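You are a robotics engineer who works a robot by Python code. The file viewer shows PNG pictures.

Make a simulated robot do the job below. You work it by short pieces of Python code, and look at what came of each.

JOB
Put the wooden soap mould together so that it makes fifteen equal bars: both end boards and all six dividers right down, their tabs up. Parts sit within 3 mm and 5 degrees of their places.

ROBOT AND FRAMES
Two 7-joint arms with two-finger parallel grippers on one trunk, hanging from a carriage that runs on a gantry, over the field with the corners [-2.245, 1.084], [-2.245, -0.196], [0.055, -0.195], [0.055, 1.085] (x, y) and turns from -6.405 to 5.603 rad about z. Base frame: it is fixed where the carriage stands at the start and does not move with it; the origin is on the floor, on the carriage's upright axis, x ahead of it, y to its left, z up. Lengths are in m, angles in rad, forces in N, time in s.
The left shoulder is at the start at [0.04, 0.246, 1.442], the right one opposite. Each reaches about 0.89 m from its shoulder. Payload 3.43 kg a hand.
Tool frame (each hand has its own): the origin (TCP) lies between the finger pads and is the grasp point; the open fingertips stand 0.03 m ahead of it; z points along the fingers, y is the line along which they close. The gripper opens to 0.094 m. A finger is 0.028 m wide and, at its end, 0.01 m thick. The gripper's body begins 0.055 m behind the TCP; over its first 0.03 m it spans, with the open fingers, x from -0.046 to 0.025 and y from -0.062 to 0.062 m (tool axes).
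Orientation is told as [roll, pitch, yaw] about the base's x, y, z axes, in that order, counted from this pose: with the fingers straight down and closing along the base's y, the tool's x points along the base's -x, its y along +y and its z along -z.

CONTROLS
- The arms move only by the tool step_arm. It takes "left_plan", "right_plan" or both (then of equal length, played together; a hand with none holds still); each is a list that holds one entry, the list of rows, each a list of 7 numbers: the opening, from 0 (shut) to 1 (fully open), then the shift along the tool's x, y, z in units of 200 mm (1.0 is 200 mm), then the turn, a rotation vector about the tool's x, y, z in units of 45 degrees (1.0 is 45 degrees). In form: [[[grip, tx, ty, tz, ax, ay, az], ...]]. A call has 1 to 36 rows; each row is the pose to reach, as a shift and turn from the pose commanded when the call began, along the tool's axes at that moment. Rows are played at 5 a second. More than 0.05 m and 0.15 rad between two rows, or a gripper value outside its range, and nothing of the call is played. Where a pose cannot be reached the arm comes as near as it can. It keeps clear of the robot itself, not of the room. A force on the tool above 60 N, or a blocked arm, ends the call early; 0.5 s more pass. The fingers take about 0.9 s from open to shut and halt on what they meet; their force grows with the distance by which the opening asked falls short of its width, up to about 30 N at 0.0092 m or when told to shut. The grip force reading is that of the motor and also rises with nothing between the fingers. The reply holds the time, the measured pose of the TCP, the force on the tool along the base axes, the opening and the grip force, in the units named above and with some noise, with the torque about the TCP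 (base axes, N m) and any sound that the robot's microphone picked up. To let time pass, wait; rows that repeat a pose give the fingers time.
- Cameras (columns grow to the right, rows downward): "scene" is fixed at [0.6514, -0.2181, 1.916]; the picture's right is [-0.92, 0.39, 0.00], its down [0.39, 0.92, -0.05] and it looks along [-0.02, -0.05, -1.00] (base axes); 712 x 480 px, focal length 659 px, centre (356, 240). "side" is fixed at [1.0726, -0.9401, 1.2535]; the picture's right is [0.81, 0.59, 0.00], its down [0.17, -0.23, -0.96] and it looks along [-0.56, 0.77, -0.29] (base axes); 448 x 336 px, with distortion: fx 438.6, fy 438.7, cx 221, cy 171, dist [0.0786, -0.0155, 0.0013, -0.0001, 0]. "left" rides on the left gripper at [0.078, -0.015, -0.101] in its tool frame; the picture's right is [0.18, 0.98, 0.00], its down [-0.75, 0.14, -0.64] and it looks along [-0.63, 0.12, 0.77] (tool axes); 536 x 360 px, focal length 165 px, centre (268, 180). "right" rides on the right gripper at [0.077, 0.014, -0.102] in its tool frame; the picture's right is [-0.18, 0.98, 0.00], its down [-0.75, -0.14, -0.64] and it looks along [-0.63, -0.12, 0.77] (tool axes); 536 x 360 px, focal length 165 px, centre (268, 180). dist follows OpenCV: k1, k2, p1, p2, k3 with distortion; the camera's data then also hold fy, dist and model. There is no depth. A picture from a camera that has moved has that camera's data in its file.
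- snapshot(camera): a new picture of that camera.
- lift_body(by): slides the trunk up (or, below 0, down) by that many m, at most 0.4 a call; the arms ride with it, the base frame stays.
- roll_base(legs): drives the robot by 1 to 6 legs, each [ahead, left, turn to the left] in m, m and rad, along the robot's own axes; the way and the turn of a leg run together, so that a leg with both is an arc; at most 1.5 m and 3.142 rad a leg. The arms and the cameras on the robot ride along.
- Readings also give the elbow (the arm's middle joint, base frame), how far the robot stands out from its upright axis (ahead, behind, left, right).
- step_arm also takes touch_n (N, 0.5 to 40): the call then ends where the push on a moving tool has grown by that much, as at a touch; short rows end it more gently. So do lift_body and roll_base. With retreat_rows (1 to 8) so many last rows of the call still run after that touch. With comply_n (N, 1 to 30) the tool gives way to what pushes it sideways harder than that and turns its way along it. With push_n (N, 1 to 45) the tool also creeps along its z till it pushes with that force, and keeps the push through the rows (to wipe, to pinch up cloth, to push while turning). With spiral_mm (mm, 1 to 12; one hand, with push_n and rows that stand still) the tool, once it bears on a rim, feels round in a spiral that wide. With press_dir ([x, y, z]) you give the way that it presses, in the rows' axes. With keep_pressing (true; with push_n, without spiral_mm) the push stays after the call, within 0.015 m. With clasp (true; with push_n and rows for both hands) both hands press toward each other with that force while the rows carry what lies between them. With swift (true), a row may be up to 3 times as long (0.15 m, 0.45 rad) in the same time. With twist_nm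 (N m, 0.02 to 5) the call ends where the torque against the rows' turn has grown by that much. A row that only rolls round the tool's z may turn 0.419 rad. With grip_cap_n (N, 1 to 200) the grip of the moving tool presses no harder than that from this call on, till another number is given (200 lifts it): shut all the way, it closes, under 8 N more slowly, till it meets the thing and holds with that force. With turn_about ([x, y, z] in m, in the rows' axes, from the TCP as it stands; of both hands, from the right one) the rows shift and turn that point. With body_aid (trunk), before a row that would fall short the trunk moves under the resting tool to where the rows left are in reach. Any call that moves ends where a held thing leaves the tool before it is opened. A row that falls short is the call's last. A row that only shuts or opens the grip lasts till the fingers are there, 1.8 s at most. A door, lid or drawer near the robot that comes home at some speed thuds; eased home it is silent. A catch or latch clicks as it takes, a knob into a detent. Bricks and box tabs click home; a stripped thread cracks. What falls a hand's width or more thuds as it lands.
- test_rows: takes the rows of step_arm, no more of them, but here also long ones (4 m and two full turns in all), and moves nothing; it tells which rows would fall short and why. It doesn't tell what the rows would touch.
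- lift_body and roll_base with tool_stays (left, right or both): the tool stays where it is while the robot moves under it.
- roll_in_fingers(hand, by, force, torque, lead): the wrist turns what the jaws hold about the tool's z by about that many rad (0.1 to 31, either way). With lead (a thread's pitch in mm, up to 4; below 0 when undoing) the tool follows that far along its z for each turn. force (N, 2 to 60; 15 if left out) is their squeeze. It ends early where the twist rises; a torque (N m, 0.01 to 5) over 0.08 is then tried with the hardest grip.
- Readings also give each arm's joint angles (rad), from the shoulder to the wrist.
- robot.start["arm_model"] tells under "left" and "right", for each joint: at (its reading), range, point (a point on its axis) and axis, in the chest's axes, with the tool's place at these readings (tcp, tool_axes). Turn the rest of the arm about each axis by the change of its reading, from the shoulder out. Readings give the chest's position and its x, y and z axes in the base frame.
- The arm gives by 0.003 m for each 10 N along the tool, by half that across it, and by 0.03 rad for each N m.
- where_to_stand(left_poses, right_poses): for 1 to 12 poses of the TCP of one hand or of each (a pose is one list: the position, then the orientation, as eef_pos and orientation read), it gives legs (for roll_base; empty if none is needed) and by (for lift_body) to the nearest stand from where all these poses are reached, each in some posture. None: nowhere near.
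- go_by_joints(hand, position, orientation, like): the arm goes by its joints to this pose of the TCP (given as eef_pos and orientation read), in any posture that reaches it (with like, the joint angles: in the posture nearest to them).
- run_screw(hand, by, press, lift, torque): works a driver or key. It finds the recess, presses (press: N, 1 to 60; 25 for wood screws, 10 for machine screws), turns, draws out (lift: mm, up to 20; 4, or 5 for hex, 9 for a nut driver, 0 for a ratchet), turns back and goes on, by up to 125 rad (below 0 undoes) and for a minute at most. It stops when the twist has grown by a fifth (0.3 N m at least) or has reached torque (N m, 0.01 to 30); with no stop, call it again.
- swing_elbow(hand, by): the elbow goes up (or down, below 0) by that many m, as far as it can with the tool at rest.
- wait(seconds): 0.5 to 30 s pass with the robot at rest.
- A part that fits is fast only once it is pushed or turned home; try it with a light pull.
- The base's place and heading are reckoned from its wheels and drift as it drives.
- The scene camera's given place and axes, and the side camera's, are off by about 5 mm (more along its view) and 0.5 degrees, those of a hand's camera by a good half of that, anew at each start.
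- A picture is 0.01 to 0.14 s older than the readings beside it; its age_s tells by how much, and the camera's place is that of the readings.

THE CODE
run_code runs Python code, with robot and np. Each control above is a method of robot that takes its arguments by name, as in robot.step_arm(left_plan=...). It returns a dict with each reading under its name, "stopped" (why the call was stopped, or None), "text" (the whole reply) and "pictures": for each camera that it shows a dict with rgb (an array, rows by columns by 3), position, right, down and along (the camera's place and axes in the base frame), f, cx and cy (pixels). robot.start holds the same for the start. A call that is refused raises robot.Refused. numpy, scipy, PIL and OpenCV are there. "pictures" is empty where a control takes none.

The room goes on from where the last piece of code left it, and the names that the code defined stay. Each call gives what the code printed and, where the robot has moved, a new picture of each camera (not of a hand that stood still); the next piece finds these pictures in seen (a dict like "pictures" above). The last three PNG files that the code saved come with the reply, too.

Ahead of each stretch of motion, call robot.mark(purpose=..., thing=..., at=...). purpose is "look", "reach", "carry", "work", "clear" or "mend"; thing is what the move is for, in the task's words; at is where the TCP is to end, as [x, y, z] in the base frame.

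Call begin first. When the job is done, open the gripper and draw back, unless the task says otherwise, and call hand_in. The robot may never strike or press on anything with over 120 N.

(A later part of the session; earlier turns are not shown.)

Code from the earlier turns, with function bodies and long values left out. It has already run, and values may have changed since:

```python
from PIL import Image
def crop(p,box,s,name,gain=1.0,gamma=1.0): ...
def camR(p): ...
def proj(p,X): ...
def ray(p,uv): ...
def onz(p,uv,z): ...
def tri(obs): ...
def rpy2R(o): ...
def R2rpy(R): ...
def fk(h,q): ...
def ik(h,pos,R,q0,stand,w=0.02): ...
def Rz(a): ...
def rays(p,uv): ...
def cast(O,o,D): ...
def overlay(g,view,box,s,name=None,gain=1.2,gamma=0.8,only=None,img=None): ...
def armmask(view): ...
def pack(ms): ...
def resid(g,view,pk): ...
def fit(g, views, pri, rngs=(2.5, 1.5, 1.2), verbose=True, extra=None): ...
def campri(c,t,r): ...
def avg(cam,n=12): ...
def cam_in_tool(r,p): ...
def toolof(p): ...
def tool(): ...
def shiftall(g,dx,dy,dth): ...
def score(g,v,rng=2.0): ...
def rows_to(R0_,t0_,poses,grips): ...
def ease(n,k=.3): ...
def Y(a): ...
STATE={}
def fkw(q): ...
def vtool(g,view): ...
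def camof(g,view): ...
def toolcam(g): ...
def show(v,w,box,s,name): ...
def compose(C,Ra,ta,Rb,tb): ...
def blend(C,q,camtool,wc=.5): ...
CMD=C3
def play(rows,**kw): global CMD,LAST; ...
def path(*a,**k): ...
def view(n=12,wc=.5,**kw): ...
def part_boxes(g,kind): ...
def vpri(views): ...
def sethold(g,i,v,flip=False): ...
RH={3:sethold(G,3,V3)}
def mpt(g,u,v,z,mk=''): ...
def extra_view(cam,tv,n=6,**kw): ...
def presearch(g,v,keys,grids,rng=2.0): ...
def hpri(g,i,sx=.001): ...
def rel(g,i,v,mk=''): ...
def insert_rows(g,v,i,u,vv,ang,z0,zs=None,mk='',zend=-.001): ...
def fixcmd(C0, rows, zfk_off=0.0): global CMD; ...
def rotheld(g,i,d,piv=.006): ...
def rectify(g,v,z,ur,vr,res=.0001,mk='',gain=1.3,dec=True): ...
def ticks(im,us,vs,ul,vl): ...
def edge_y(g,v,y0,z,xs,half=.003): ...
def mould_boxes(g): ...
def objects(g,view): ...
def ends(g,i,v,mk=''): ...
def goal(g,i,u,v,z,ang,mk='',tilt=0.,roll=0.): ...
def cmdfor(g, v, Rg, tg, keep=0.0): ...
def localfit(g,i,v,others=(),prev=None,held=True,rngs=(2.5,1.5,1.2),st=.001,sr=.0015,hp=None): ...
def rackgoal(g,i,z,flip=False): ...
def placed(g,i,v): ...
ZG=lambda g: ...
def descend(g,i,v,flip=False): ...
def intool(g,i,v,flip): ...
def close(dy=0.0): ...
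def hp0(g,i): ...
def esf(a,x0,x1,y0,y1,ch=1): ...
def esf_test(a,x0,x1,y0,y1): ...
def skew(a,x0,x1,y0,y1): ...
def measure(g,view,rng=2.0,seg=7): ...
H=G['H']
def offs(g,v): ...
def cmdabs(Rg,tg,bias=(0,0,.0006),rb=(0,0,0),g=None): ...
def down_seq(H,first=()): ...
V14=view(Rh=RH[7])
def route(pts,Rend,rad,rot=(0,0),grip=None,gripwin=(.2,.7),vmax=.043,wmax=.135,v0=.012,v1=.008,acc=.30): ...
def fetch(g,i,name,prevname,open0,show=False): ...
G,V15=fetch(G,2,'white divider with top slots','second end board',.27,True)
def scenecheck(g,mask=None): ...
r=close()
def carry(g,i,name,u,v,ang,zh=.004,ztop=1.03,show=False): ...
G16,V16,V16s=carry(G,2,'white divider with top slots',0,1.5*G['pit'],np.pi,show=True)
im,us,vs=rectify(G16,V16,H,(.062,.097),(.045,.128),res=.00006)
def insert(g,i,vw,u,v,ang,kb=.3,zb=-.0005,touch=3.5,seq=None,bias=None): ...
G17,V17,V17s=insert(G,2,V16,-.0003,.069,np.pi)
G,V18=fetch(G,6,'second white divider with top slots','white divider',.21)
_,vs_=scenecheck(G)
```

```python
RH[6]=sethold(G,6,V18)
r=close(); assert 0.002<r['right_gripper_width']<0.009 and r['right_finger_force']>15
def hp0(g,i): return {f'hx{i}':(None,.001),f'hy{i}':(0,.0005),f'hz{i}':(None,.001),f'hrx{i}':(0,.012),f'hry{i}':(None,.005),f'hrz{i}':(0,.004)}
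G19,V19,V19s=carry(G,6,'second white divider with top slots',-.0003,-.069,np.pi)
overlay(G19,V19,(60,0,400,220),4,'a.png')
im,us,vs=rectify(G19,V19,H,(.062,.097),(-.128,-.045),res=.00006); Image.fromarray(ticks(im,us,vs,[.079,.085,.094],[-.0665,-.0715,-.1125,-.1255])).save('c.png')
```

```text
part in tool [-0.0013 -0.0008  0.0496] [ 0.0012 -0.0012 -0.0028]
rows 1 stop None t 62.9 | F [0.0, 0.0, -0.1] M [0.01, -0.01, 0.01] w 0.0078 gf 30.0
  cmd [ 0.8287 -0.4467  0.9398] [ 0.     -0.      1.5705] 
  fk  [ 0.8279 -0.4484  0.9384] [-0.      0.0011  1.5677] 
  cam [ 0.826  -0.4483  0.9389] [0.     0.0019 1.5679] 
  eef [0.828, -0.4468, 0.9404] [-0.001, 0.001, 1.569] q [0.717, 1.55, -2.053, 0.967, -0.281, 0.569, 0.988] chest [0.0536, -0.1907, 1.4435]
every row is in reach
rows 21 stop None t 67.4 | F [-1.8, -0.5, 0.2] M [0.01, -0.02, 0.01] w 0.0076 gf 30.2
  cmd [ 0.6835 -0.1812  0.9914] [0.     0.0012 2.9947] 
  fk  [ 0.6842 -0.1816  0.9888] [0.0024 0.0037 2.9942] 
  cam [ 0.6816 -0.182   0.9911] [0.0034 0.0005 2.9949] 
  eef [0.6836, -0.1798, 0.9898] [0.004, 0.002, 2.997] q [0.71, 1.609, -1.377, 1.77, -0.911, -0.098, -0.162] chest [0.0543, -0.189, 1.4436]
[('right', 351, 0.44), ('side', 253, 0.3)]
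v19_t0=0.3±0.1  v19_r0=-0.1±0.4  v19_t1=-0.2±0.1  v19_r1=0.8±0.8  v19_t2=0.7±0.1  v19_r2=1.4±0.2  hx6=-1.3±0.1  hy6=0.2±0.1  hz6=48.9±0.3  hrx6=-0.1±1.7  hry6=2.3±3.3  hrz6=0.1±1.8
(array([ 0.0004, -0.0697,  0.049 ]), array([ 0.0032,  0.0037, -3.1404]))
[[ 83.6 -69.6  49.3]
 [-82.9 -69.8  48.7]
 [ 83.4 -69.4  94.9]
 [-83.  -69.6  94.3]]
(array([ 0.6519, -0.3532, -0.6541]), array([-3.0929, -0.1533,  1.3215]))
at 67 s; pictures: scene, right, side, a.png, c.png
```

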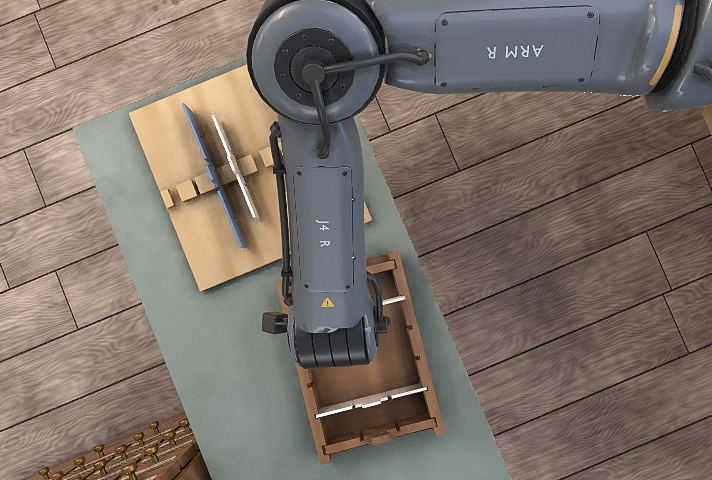

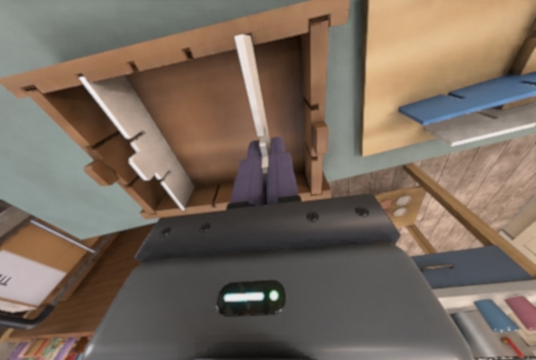

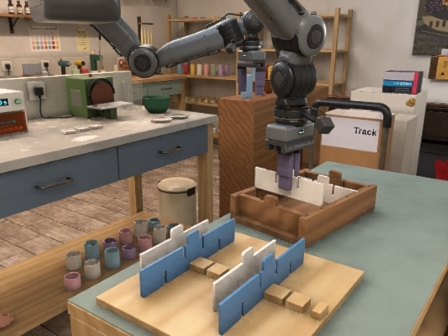

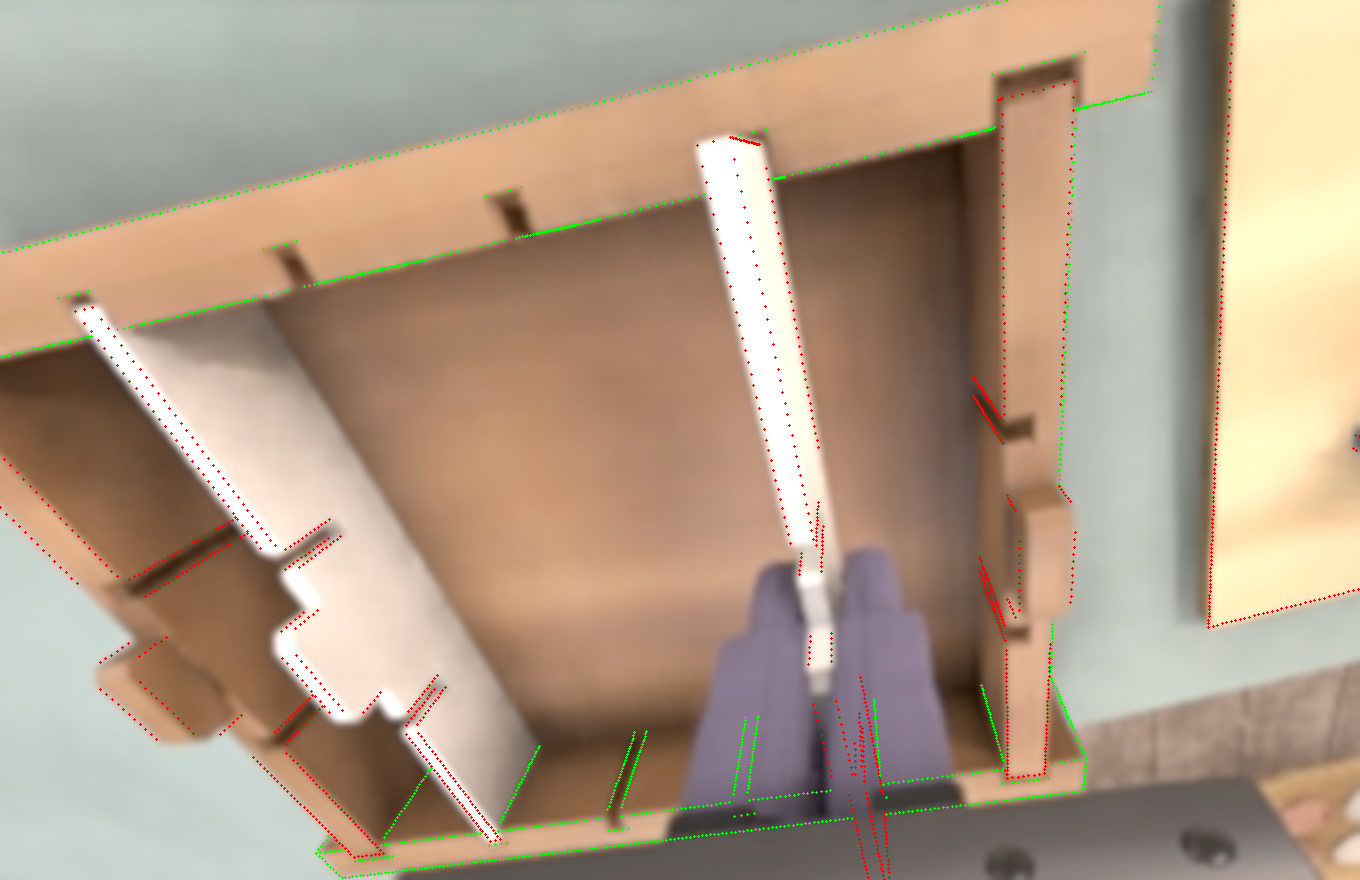

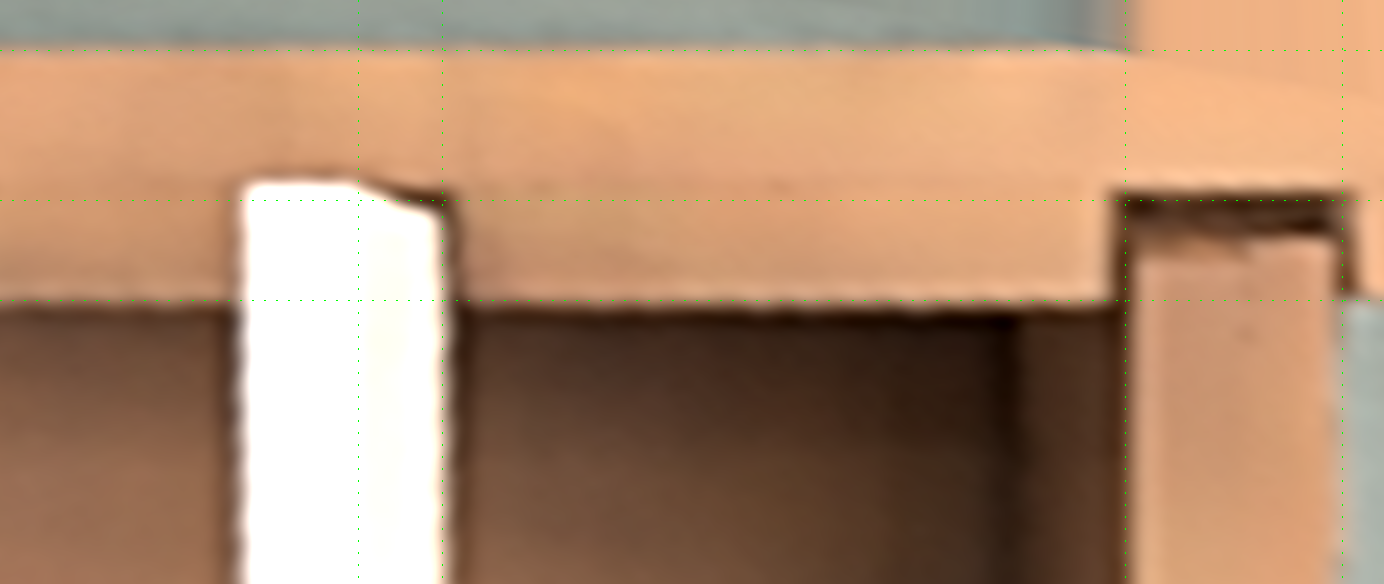

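```python
G=G19
G20,V20,V20s=insert(G,6,V19,-.0003,-.069,np.pi,kb=.4)
overlay(G20,V20,(60,0,400,220),4,'a.png'); overlay(G20,V20s,(210,140,390,255),7,'c.png');
```

```text
[[-0.0972 -0.311   1.1042  0.0607 -3.5205 -0.1171]
 [-0.1548 -0.311  50.0958  0.0607 -3.5205 -0.1171]]
rows 17 stop stopped in row 17 (right hand): the force on the tool changed by as much as was asked; the commanded pose now lies on the row's line, as far along as the tool got t 71.5 | F [0.0, 1.0, 0.3] M [0.05, 0.06, -0.02] w 0.0076 gf 30.2
  cmd [ 0.6835 -0.1809  0.9413] [-0.0001 -0.0023  2.9948] 
  fk  [ 0.6835 -0.1816  0.9405] [0.0017 0.0016 2.9948] 
  cam [ 0.6829 -0.1824  0.9432] [0.0026 0.0009 2.9946] 
  eef [0.6827, -0.1801, 0.9431] [0.003, 0.002, 2.995] q [0.649, 1.515, -1.415, 1.663, -0.812, -0.11, -0.194] chest [0.0543, -0.1889, 1.4436]
["stopped in row 17 (right hand): the force on the tool changed by as much as was asked; the commanded pose now lies on the row's line, as far along as the tool got"]
cmd now [ 0.6835 -0.1809  0.9413] [-0.0001 -0.0023  2.9948]
[('right', 302, 0.58), ('side', 244, 0.31)]
v20_t0=0.0±0.0  v20_r0=0.6±0.4  v20_t1=-0.1±0.0  v20_r1=0.9±0.8  v20_t2=1.6±0.0  v20_r2=0.5±0.3  hx6=-1.3±0.2  hy6=-0.2±0.2  hz6=49.0±0.3  hrx6=7.2±3.4  hry6=2.1±4.2  hrz6=0.7±2.0
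(array([-0.0003, -0.0691,  0.0007]), array([-0.0055,  0.0024,  3.1414]))
[[ 82.9 -69.1   0.9]
 [-83.5 -69.1   0.5]
 [ 82.8 -69.3  46.5]
 [-83.7 -69.3  46.1]]
(array([ 0.1014, -0.4923,  1.224 ]), array([-1.8137, -2.6724,  0.4189]))
at 71 s; pictures: scene, right, side, a.png, c.png
```

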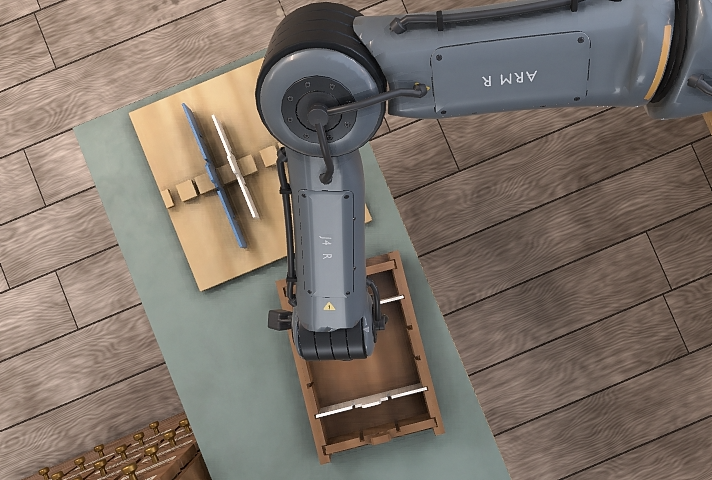

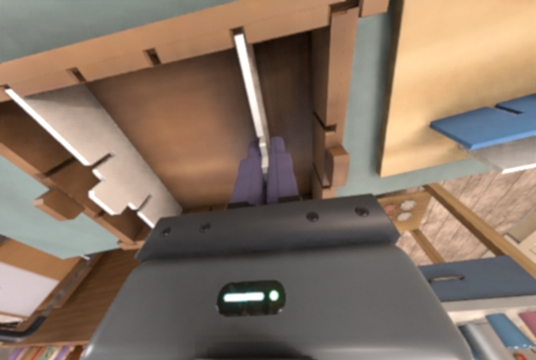

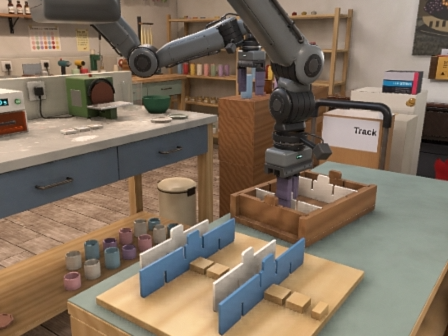

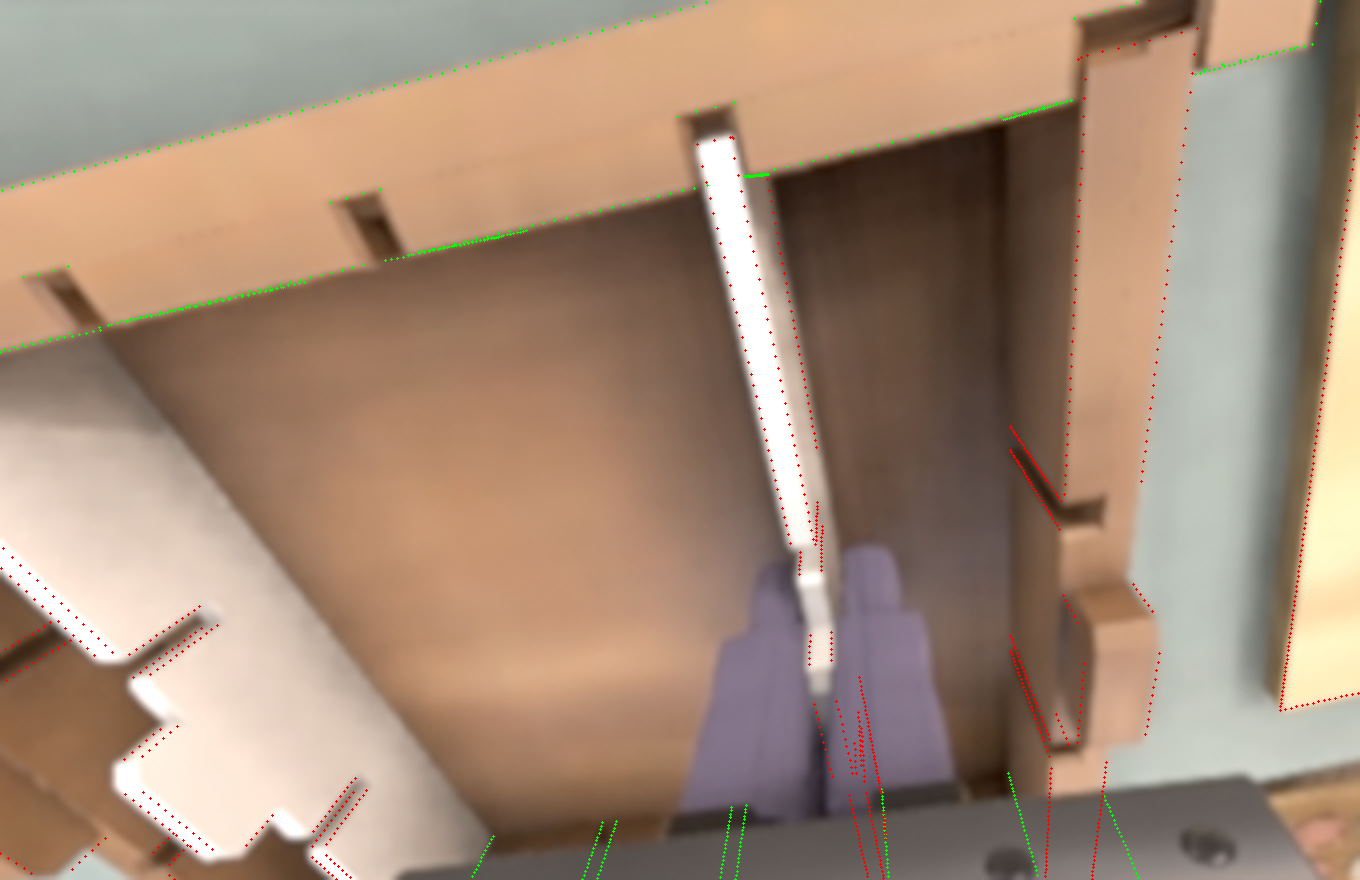

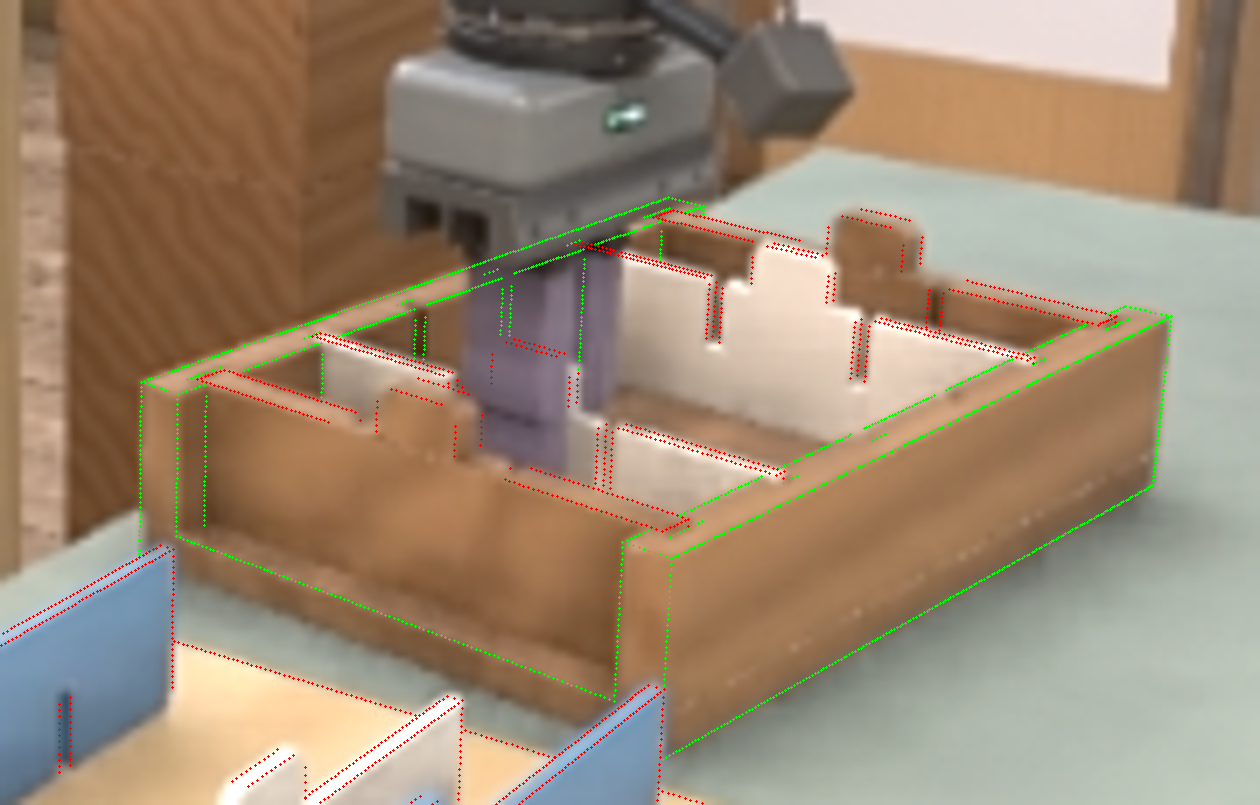

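```python
G=G20; placed(G,6,V20)
def syncz(g,v):
    global CMD
    CMD=(CMD[0],np.array([CMD[1][0],CMD[1][1],vtool(g,v)[1][2]+.0002]))
syncz(G,V20)
G,V21=fetch(G,1,'blue long divider','white divider',.21)
_,vs_=scenecheck(G); overlay(G,vs_,(265,240,455,475),5,'b.png');
```

```text
every row is in reach
rows 1 stop None t 72.2 | F [0.0, 0.9, -0.2] M [0.02, 0.02, 0.01] w 0.0195 gf 0.1
  cmd [ 0.6835 -0.1809  0.9428] [-0.0001 -0.0023  2.9948] 
  fk  [ 0.683  -0.1829  0.9404] [0.0027 0.0014 2.9949] 
  cam [ 0.6817 -0.1827  0.9409] [ 0.0017 -0.0006  2.9953] 
  eef [0.683, -0.1808, 0.9422] [0.003, 0.0, 2.995] q [0.648, 1.517, -1.417, 1.665, -0.81, -0.11, -0.194] chest [0.0543, -0.1889, 1.4436]
rows 21 stop None t 76.9 | F [0.0, 0.4, -0.1] M [-0.04, 0.01, 0.0] w 0.0195 gf 0.0
  cmd [ 0.6538 -0.4466  0.9398] [ 0.     -0.      1.5705] 
  fk  [ 0.6534 -0.4496  0.9379] [ 0.0018 -0.0015  1.5734] 
  cam [ 0.6519 -0.4486  0.9371] [ 0.0017 -0.0047  1.5734] 
  eef [0.6537, -0.448, 0.9384] [0.001, -0.002, 1.575] q [0.803, 1.857, -2.182, 1.679, -0.209, 0.094, 0.941] chest [0.0542, -0.1893, 1.4435]
[('right', 155, 0.44)]
v21_t0=0.5±0.0  v21_r0=-0.7±1.2  v21_t1=-0.4±0.1  v21_r1=0.8±0.5  v21_t2=0.6±0.1  v21_r2=0.3±0.6
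part in tool [-0.0018  0.0002  0.0496] [0.0026 0.0024 0.0026]
(array([ 0.5605, -1.8439, -0.3884]), array([2.0268, 2.8875, 3.179 ]))
[('scene', 151, 0.21)]
mx=692.8±0.1  my=-112.8±0.1  ma=-147.0±0.9  pu3=-0.9±0.3  pv3=119.3±0.2  pa3=3142.4±2.6  pu7=-0.4±0.4  pv7=-119.0±0.2  pa7=-0.6±2.1  pu2=-0.0±2.0  pv2=68.9±0.2  pa2=3141.7±2.5  pu6=-0.3±2.0  pv6=-69.1±0.2  pa6=3141.4±3.1
mould moved [np.float64(0.08), np.float64(-0.04), np.float64(-0.04)]
at 77 s; pictures: scene, right, side, a.png, b.png
```

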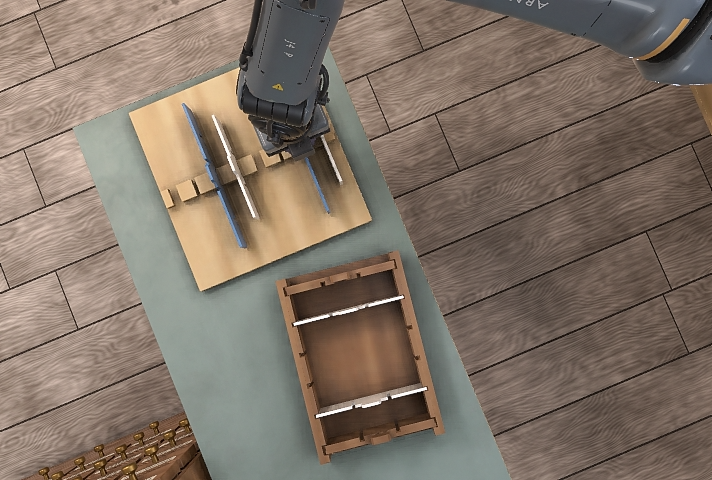

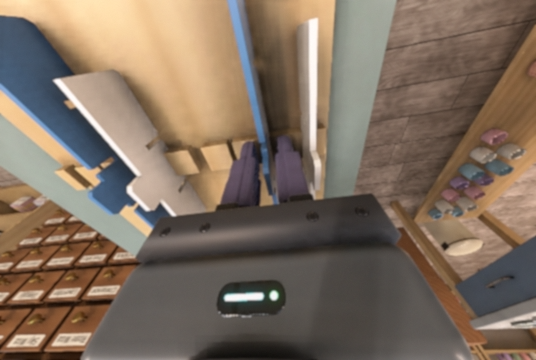

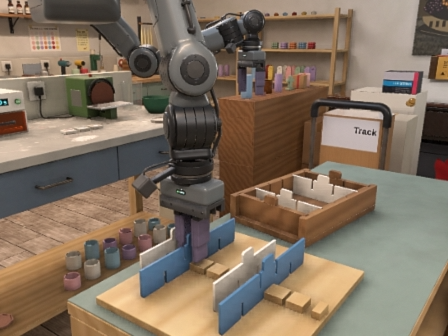

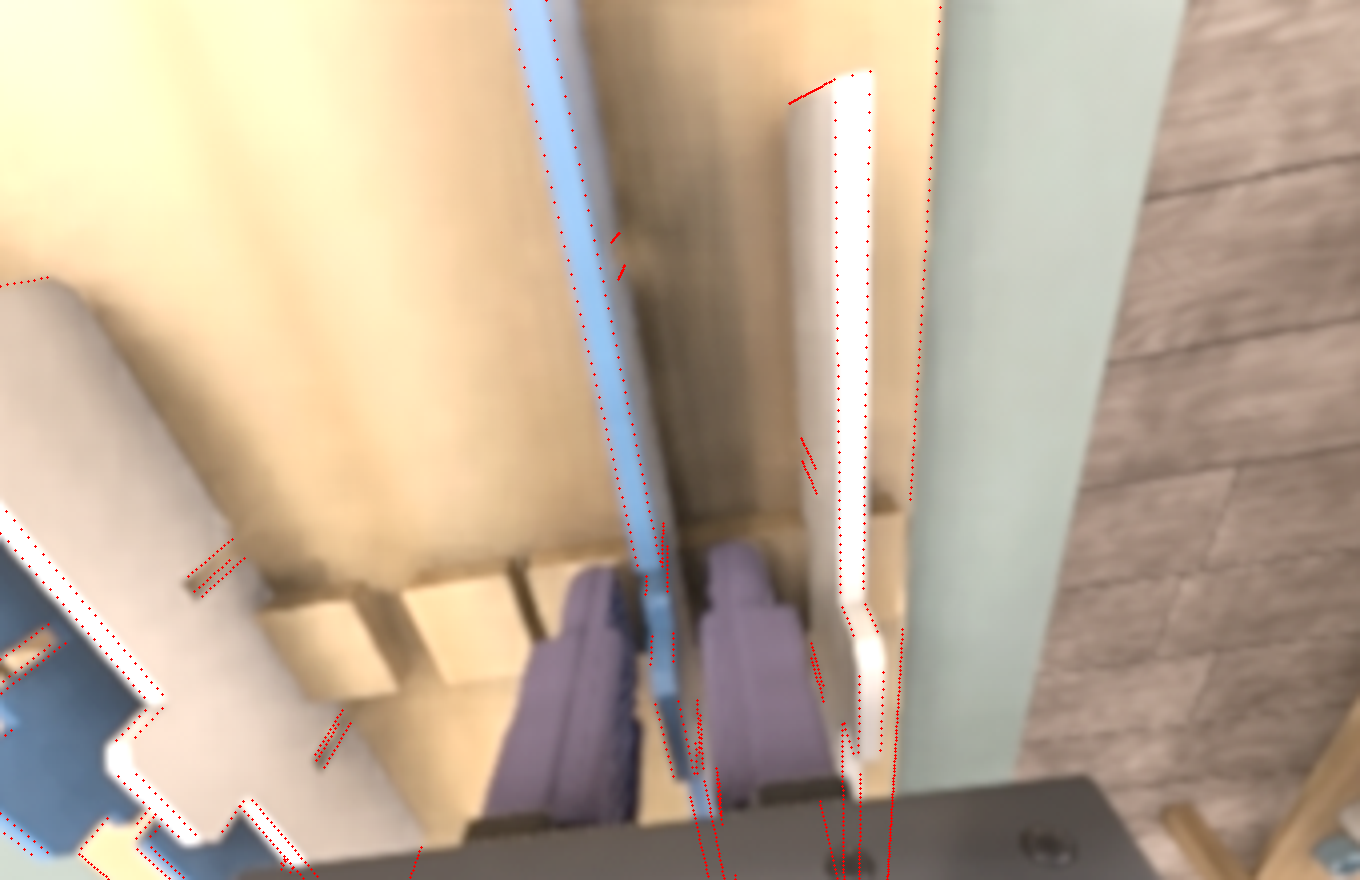

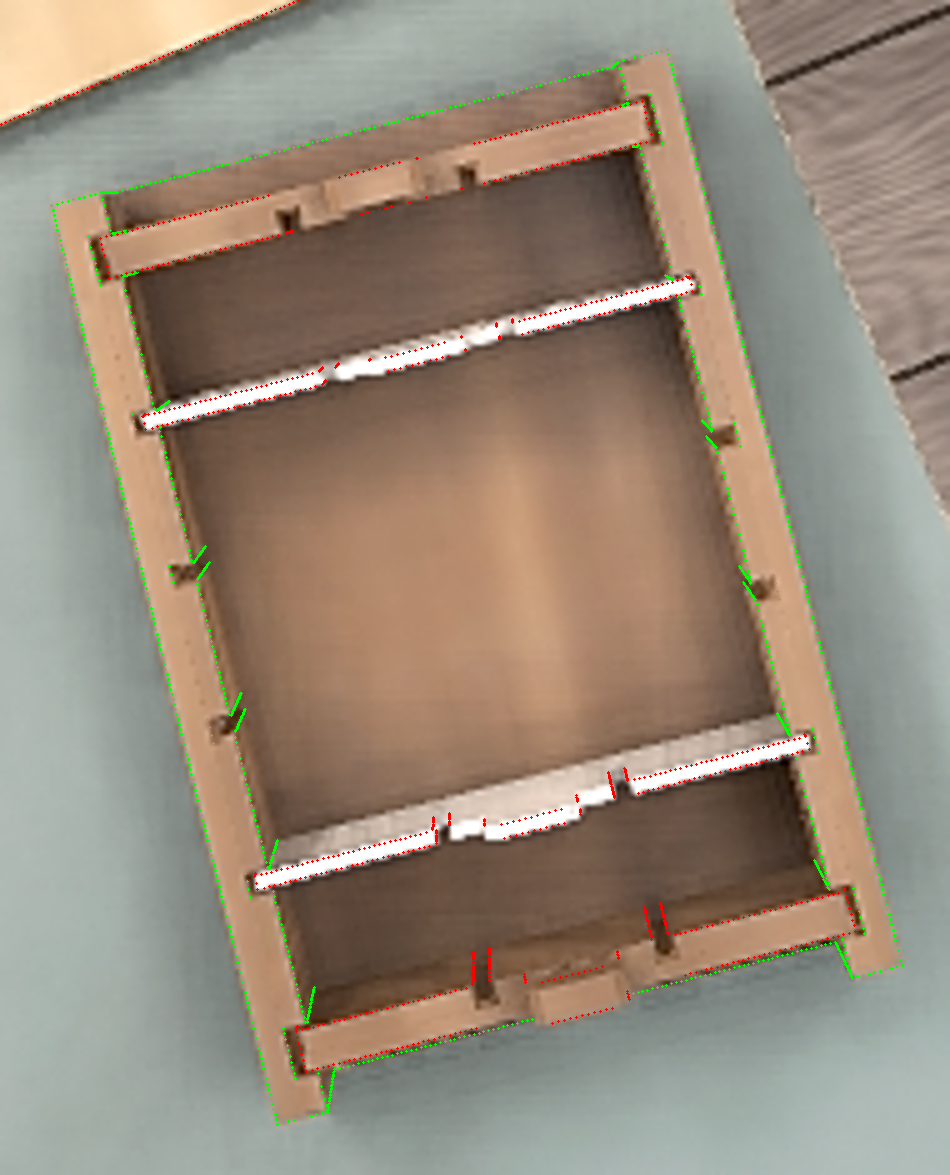

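```python
r=close(); assert 0.002<r['right_gripper_width']<0.009 and r['right_finger_force']>15
V21b=view(skip=(1,)); G=localfit(G,None,V21b,prev=V21,held=False); RH[1]=sethold(G,1,V21b)
vv=[V14,V16,V17,V19,V20]; pri={}
for v in vv: pri.update({k:(None,s[1]) for k,s in campri('v'+v['id'],.001,.0015).items()})
for i in(3,7,2): pri.update({f'pu{i}':(None,.001),f'pv{i}':(None,.0005)})
G,_=fit(G,[dict(v,skip=[k for k,s in v['state'].items() if s=='held']) for v in vv],pri,rngs=(1.5,1.2),verbose=('p',))
def hp0(g,i): return {f'hx{i}':(None,.0004),f'hy{i}':(0,.0005),f'hz{i}':(None,.0007),f'hrx{i}':(0,.012),f'hry{i}':(None,.003),f'hrz{i}':(0,.004)}
U0=np.mean([G[f'pu{i}'] for i in(3,7,2,6)]); print(U0)
G22,V22,V22s=carry(G,1,'blue long divider',U0-.027,0,np.pi/2,show=True)
overlay(G22,V22,(100,0,440,220),4,'a.png'); overlay(G22,V22s,(210,140,390,255),7,'c.png');
```

```text
rows 1 stop None t 77.6 | F [-0.1, 0.2, 1.1] M [-0.04, -0.02, -0.03] w 0.0074 gf 30.3
  cmd [ 0.6538 -0.4466  0.9398] [ 0.     -0.      1.5705] 
  fk  [ 0.654  -0.4484  0.9386] [ 0.0009 -0.0036  1.573 ] 
  cam [ 0.6521 -0.4497  0.9387] [ 0.002  -0.0041  1.5733] 
  eef [0.6542, -0.4466, 0.9398] [0.002, -0.005, 1.572] q [0.803, 1.859, -2.178, 1.681, -0.211, 0.094, 0.941] chest [0.0542, -0.1893, 1.4435]
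[('right', 139, 0.45)]
v22_t0=0.3±0.0  v22_r0=-0.7±1.2  v22_t1=-0.6±0.1  v22_r1=1.6±0.6  v22_t2=0.8±0.1  v22_r2=-0.0±0.6
part in tool [-0.0014  0.0002  0.0502] [0.0031 0.0031 0.0021]
[('right', 254, 0.39), ('right', 169, 0.53), ('right', 164, 0.52), ('right', 317, 0.39), ('right', 265, 0.52)]
pu3=-0.8±0.1  pv3=119.2±0.1  pu7=-0.2±0.1  pv7=-118.5±0.1  pu2=-0.2±0.1  pv2=69.1±0.1
-0.00038164541289939817
[[ 0.6538 -0.4466  0.9469  0.    ]
 [ 0.6538 -0.4466  0.9619  0.    ]
 [ 0.6538 -0.4466  0.9849  0.    ]
 [ 0.6539 -0.4422  1.0151  0.    ]
 [ 0.6551 -0.4074  1.0296  0.0664]
 [ 0.6566 -0.3644  1.03    0.1902]
 [ 0.6581 -0.3214  1.03    0.3374]
 [ 0.6595 -0.2798  1.03    0.4915]
 [ 0.6609 -0.2421  1.03    0.6319]
 [ 0.662  -0.2084  1.03    0.7514]
 [ 0.663  -0.1787  1.03    0.8474]
 [ 0.6639 -0.1529  1.0299  0.9202]
 [ 0.6647 -0.1313  1.0278  0.9724]
 [ 0.6652 -0.1157  1.0219  1.    ]
 [ 0.6654 -0.1103  1.0111  1.    ]
 [ 0.6654 -0.1103  1.0019  1.    ]
 [ 0.6654 -0.1103  0.9951  1.    ]
 [ 0.6654 -0.1103  0.992   1.    ]]
every row is in reach
rows 18 stop None t 81.7 | F [0.8, 0.1, -0.2] M [-0.02, 0.01, 0.0] w 0.0074 gf 29.9
  cmd [ 0.6654 -0.1103  0.992 ] [ 0.     -0.0031  1.4239] 
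  fk  [ 0.666  -0.1125  0.9883] [0.0014 0.0005 1.426 ] 
  cam [ 0.6627 -0.1109  0.991 ] [ 0.0044 -0.0012  1.4269] 
  eef [0.6654, -0.1104, 0.9927] [0.005, 0.001, 1.428] q [0.827, 1.456, -1.37, 1.738, -1.049, -0.161, 1.504] chest [0.054, -0.1908, 1.4462]
[('right', 245, 0.31), ('side', 231, 0.45)]
v23_t0=-0.1±0.1  v23_r0=1.6±0.8  v23_t1=-0.2±0.1  v23_r1=0.6±1.3  v23_t2=1.5±0.1  v23_r2=1.6±0.5  hx1=-1.4±0.3  hy1=-0.0±0.1  hz1=50.2±0.4  hrx1=2.0±1.6  hry1=3.4±2.7  hrz1=-0.2±1.3
(array([-0.0272, -0.0014,  0.0488]), array([0.0017, 0.0015, 1.5751]))
[[ -26.7 -118.4   48.9]
 [ -27.7  115.6   48.6]
 [ -26.6 -118.3   94.5]
 [ -27.6  115.7   94.2]]
(array([ 0.3284, -1.2829, -0.2804]), array([-1.2204,  3.7171,  4.1536]))
at 82 s; pictures: scene, right, side, a.png, c.png
```

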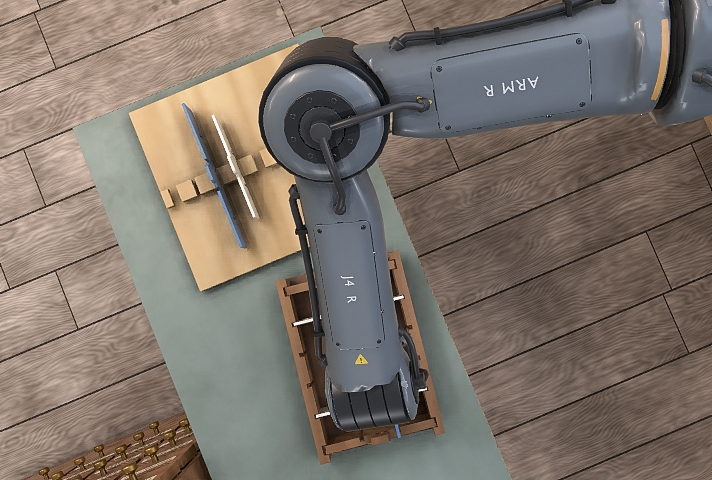

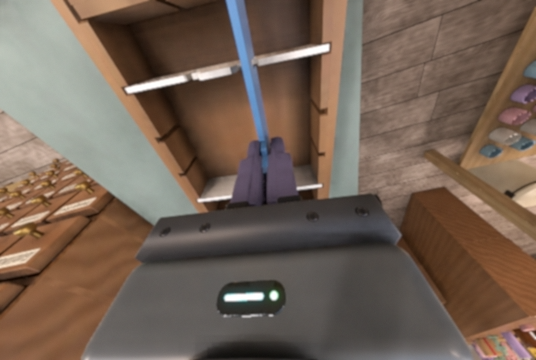

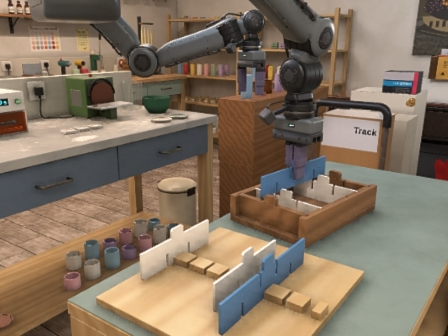

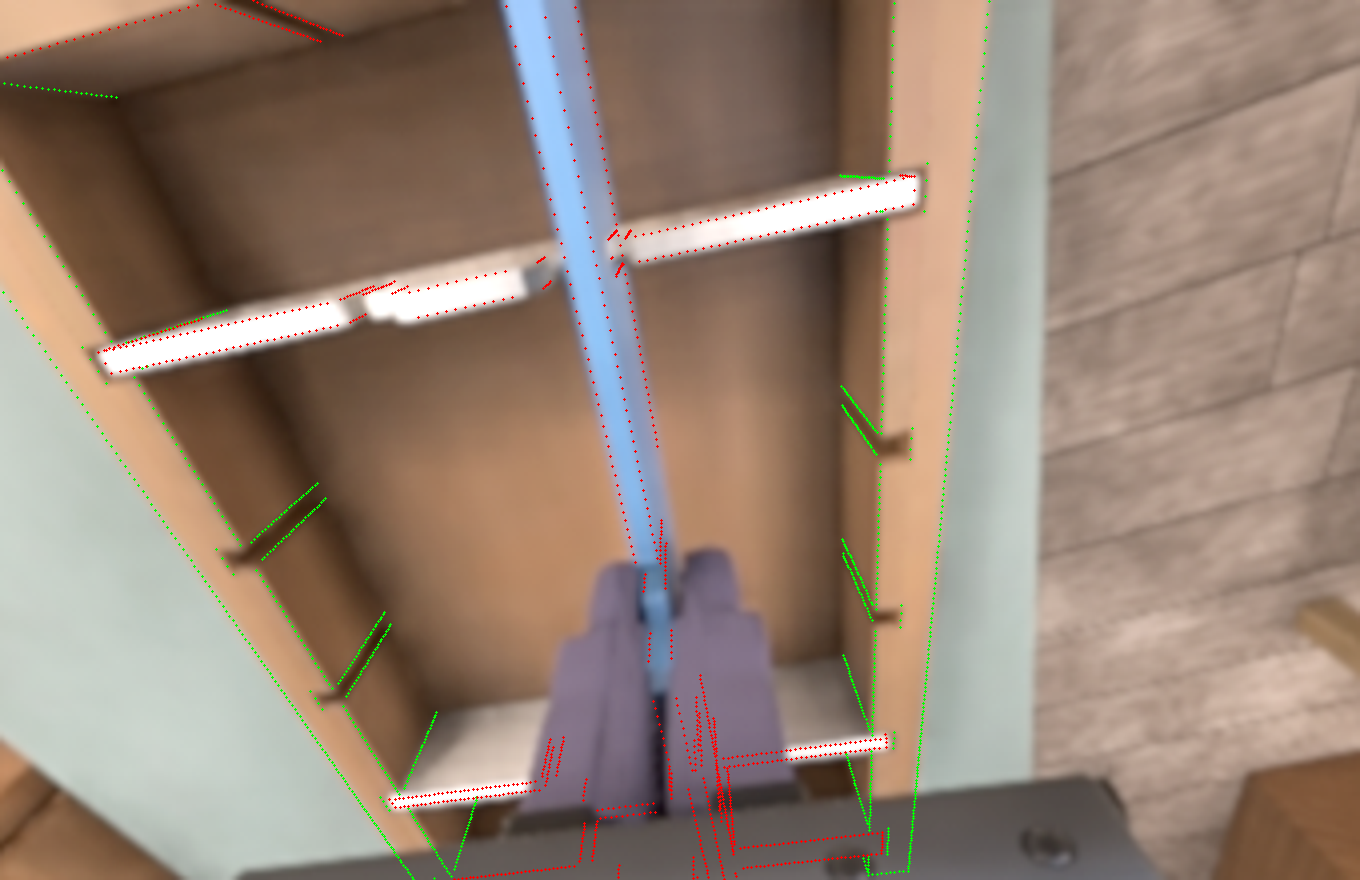

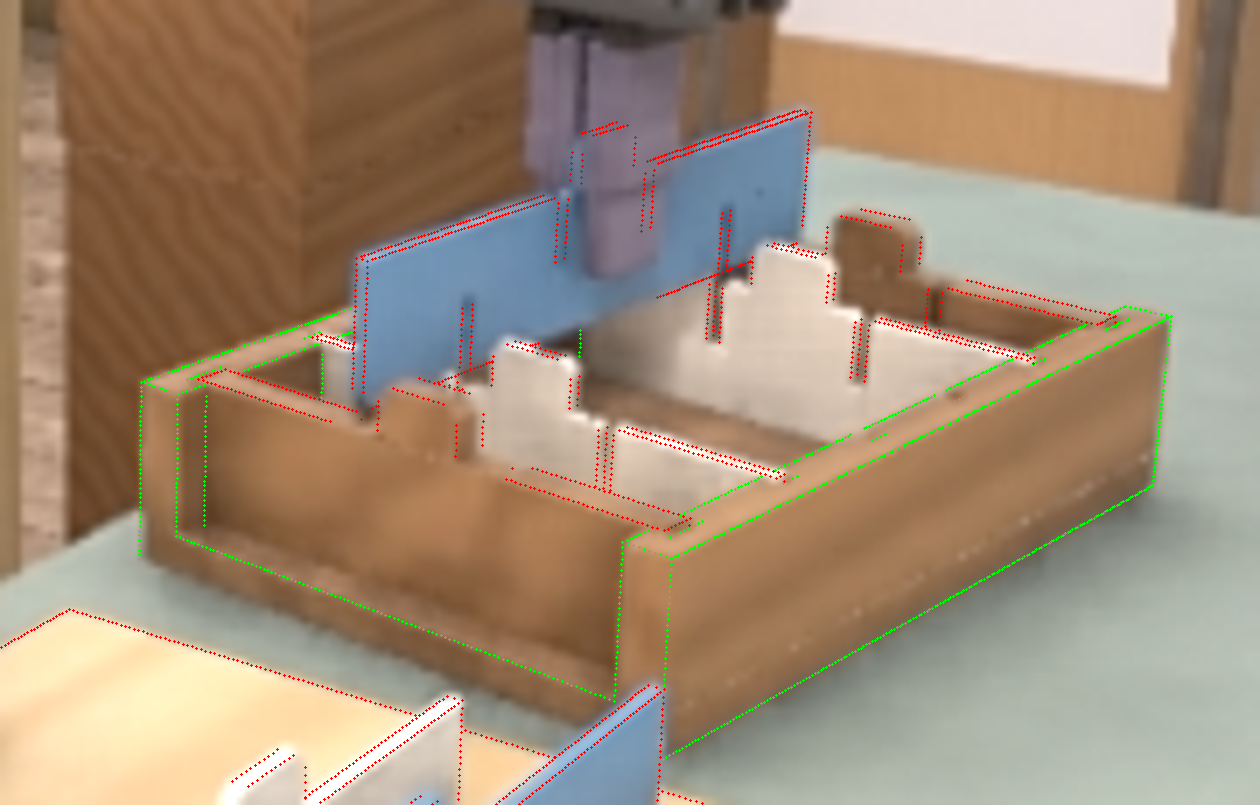

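```python
G=G22
def lower(g,i,vw,u,v,ang,zs,bias,rb=(0,0,0),touch=3.5):
    poses=[cmdabs(*goal(g,i,u,v,z,ang),bias=bias,rb=rb,g=g) for z in zs]
    rows=rows_to(*CMD,poses,[0]*len(poses)); print(np.array(rows)[[0,-1],1:]*[200,200,200,785,785,785])
    C0=CMD; r=play(rows,touch_n=touch)
    if r['stopped']: fixcmd(C0,rows,zfk_off=ZOFF)
    v2=view(Rh=RH[i]); vs=extra_view('side',v2)
    g=localfit(g,i,v2,[vs],vw); print(offs(g,v2)); return g,v2,vs
ZOFF=.003
zs=[H+.0032,H+.0024,H+.0015,H+.0005,H-.0008,H-.0022,H-.004,H-.007,H-.0115,H-.0155,H/2+.004]
G23,V23,V23s=lower(G,1,V22,-.0275,0,np.pi/2+.0026,zs,bias=(.0002,-.001,-.0003),rb=(0,.001,.002))
overlay(G23,V23,(100,0,440,220),4,'a.png'); overlay(G23,V23s,(210,140,390,255),7,'c.png');
```

```text
[[-0.9998  0.2378  0.2449 -0.9949 -0.3333 -0.4415]
 [-0.9323  0.2378 22.0906 -0.9949 -0.3333 -0.4415]]
rows 11 stop None t 84.3 | F [0.5, -0.6, -0.2] M [0.05, 0.01, -0.03] w 0.0074 gf 30.3
  cmd [ 0.6653 -0.1093  0.9699] [ 0.001  -0.0034  1.4243] 
  fk  [ 0.6643 -0.109   0.9667] [ 0.0045 -0.0016  1.4268] 
  cam [ 0.663 -0.109  0.97 ] [0.005  0.0001 1.4242] 
  eef [0.6643, -0.1068, 0.9701] [0.005, 0.001, 1.426] q [0.798, 1.415, -1.384, 1.691, -1.004, -0.169, 1.487] chest [0.054, -0.1909, 1.4462]
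[('right', 241, 0.35), ('side', 213, 0.43)]
v24_t0=0.3±0.1  v24_r0=1.1±0.8  v24_t1=-0.6±0.0  v24_r1=0.5±1.3  v24_t2=1.8±0.1  v24_r2=1.5±0.4  hx1=-1.4±0.4  hy1=-0.1±0.1  hz1=50.1±0.3  hrx1=4.8±2.0  hry1=2.6±4.0  hrz1=-0.1±1.4
(array([-0.0279,  0.0005,  0.0273]), array([0.0007, 0.0008, 1.574 ]))
[[ -27.5 -116.5   27.4]
 [ -28.3  117.5   27.2]
 [ -27.5 -116.5   73. ]
 [ -28.3  117.5   72.8]]
(array([-0.1333, -0.4686,  0.2174]), array([-1.6779,  4.4335,  2.7024]))
at 84 s; pictures: scene, right, side, a.png, c.png
```

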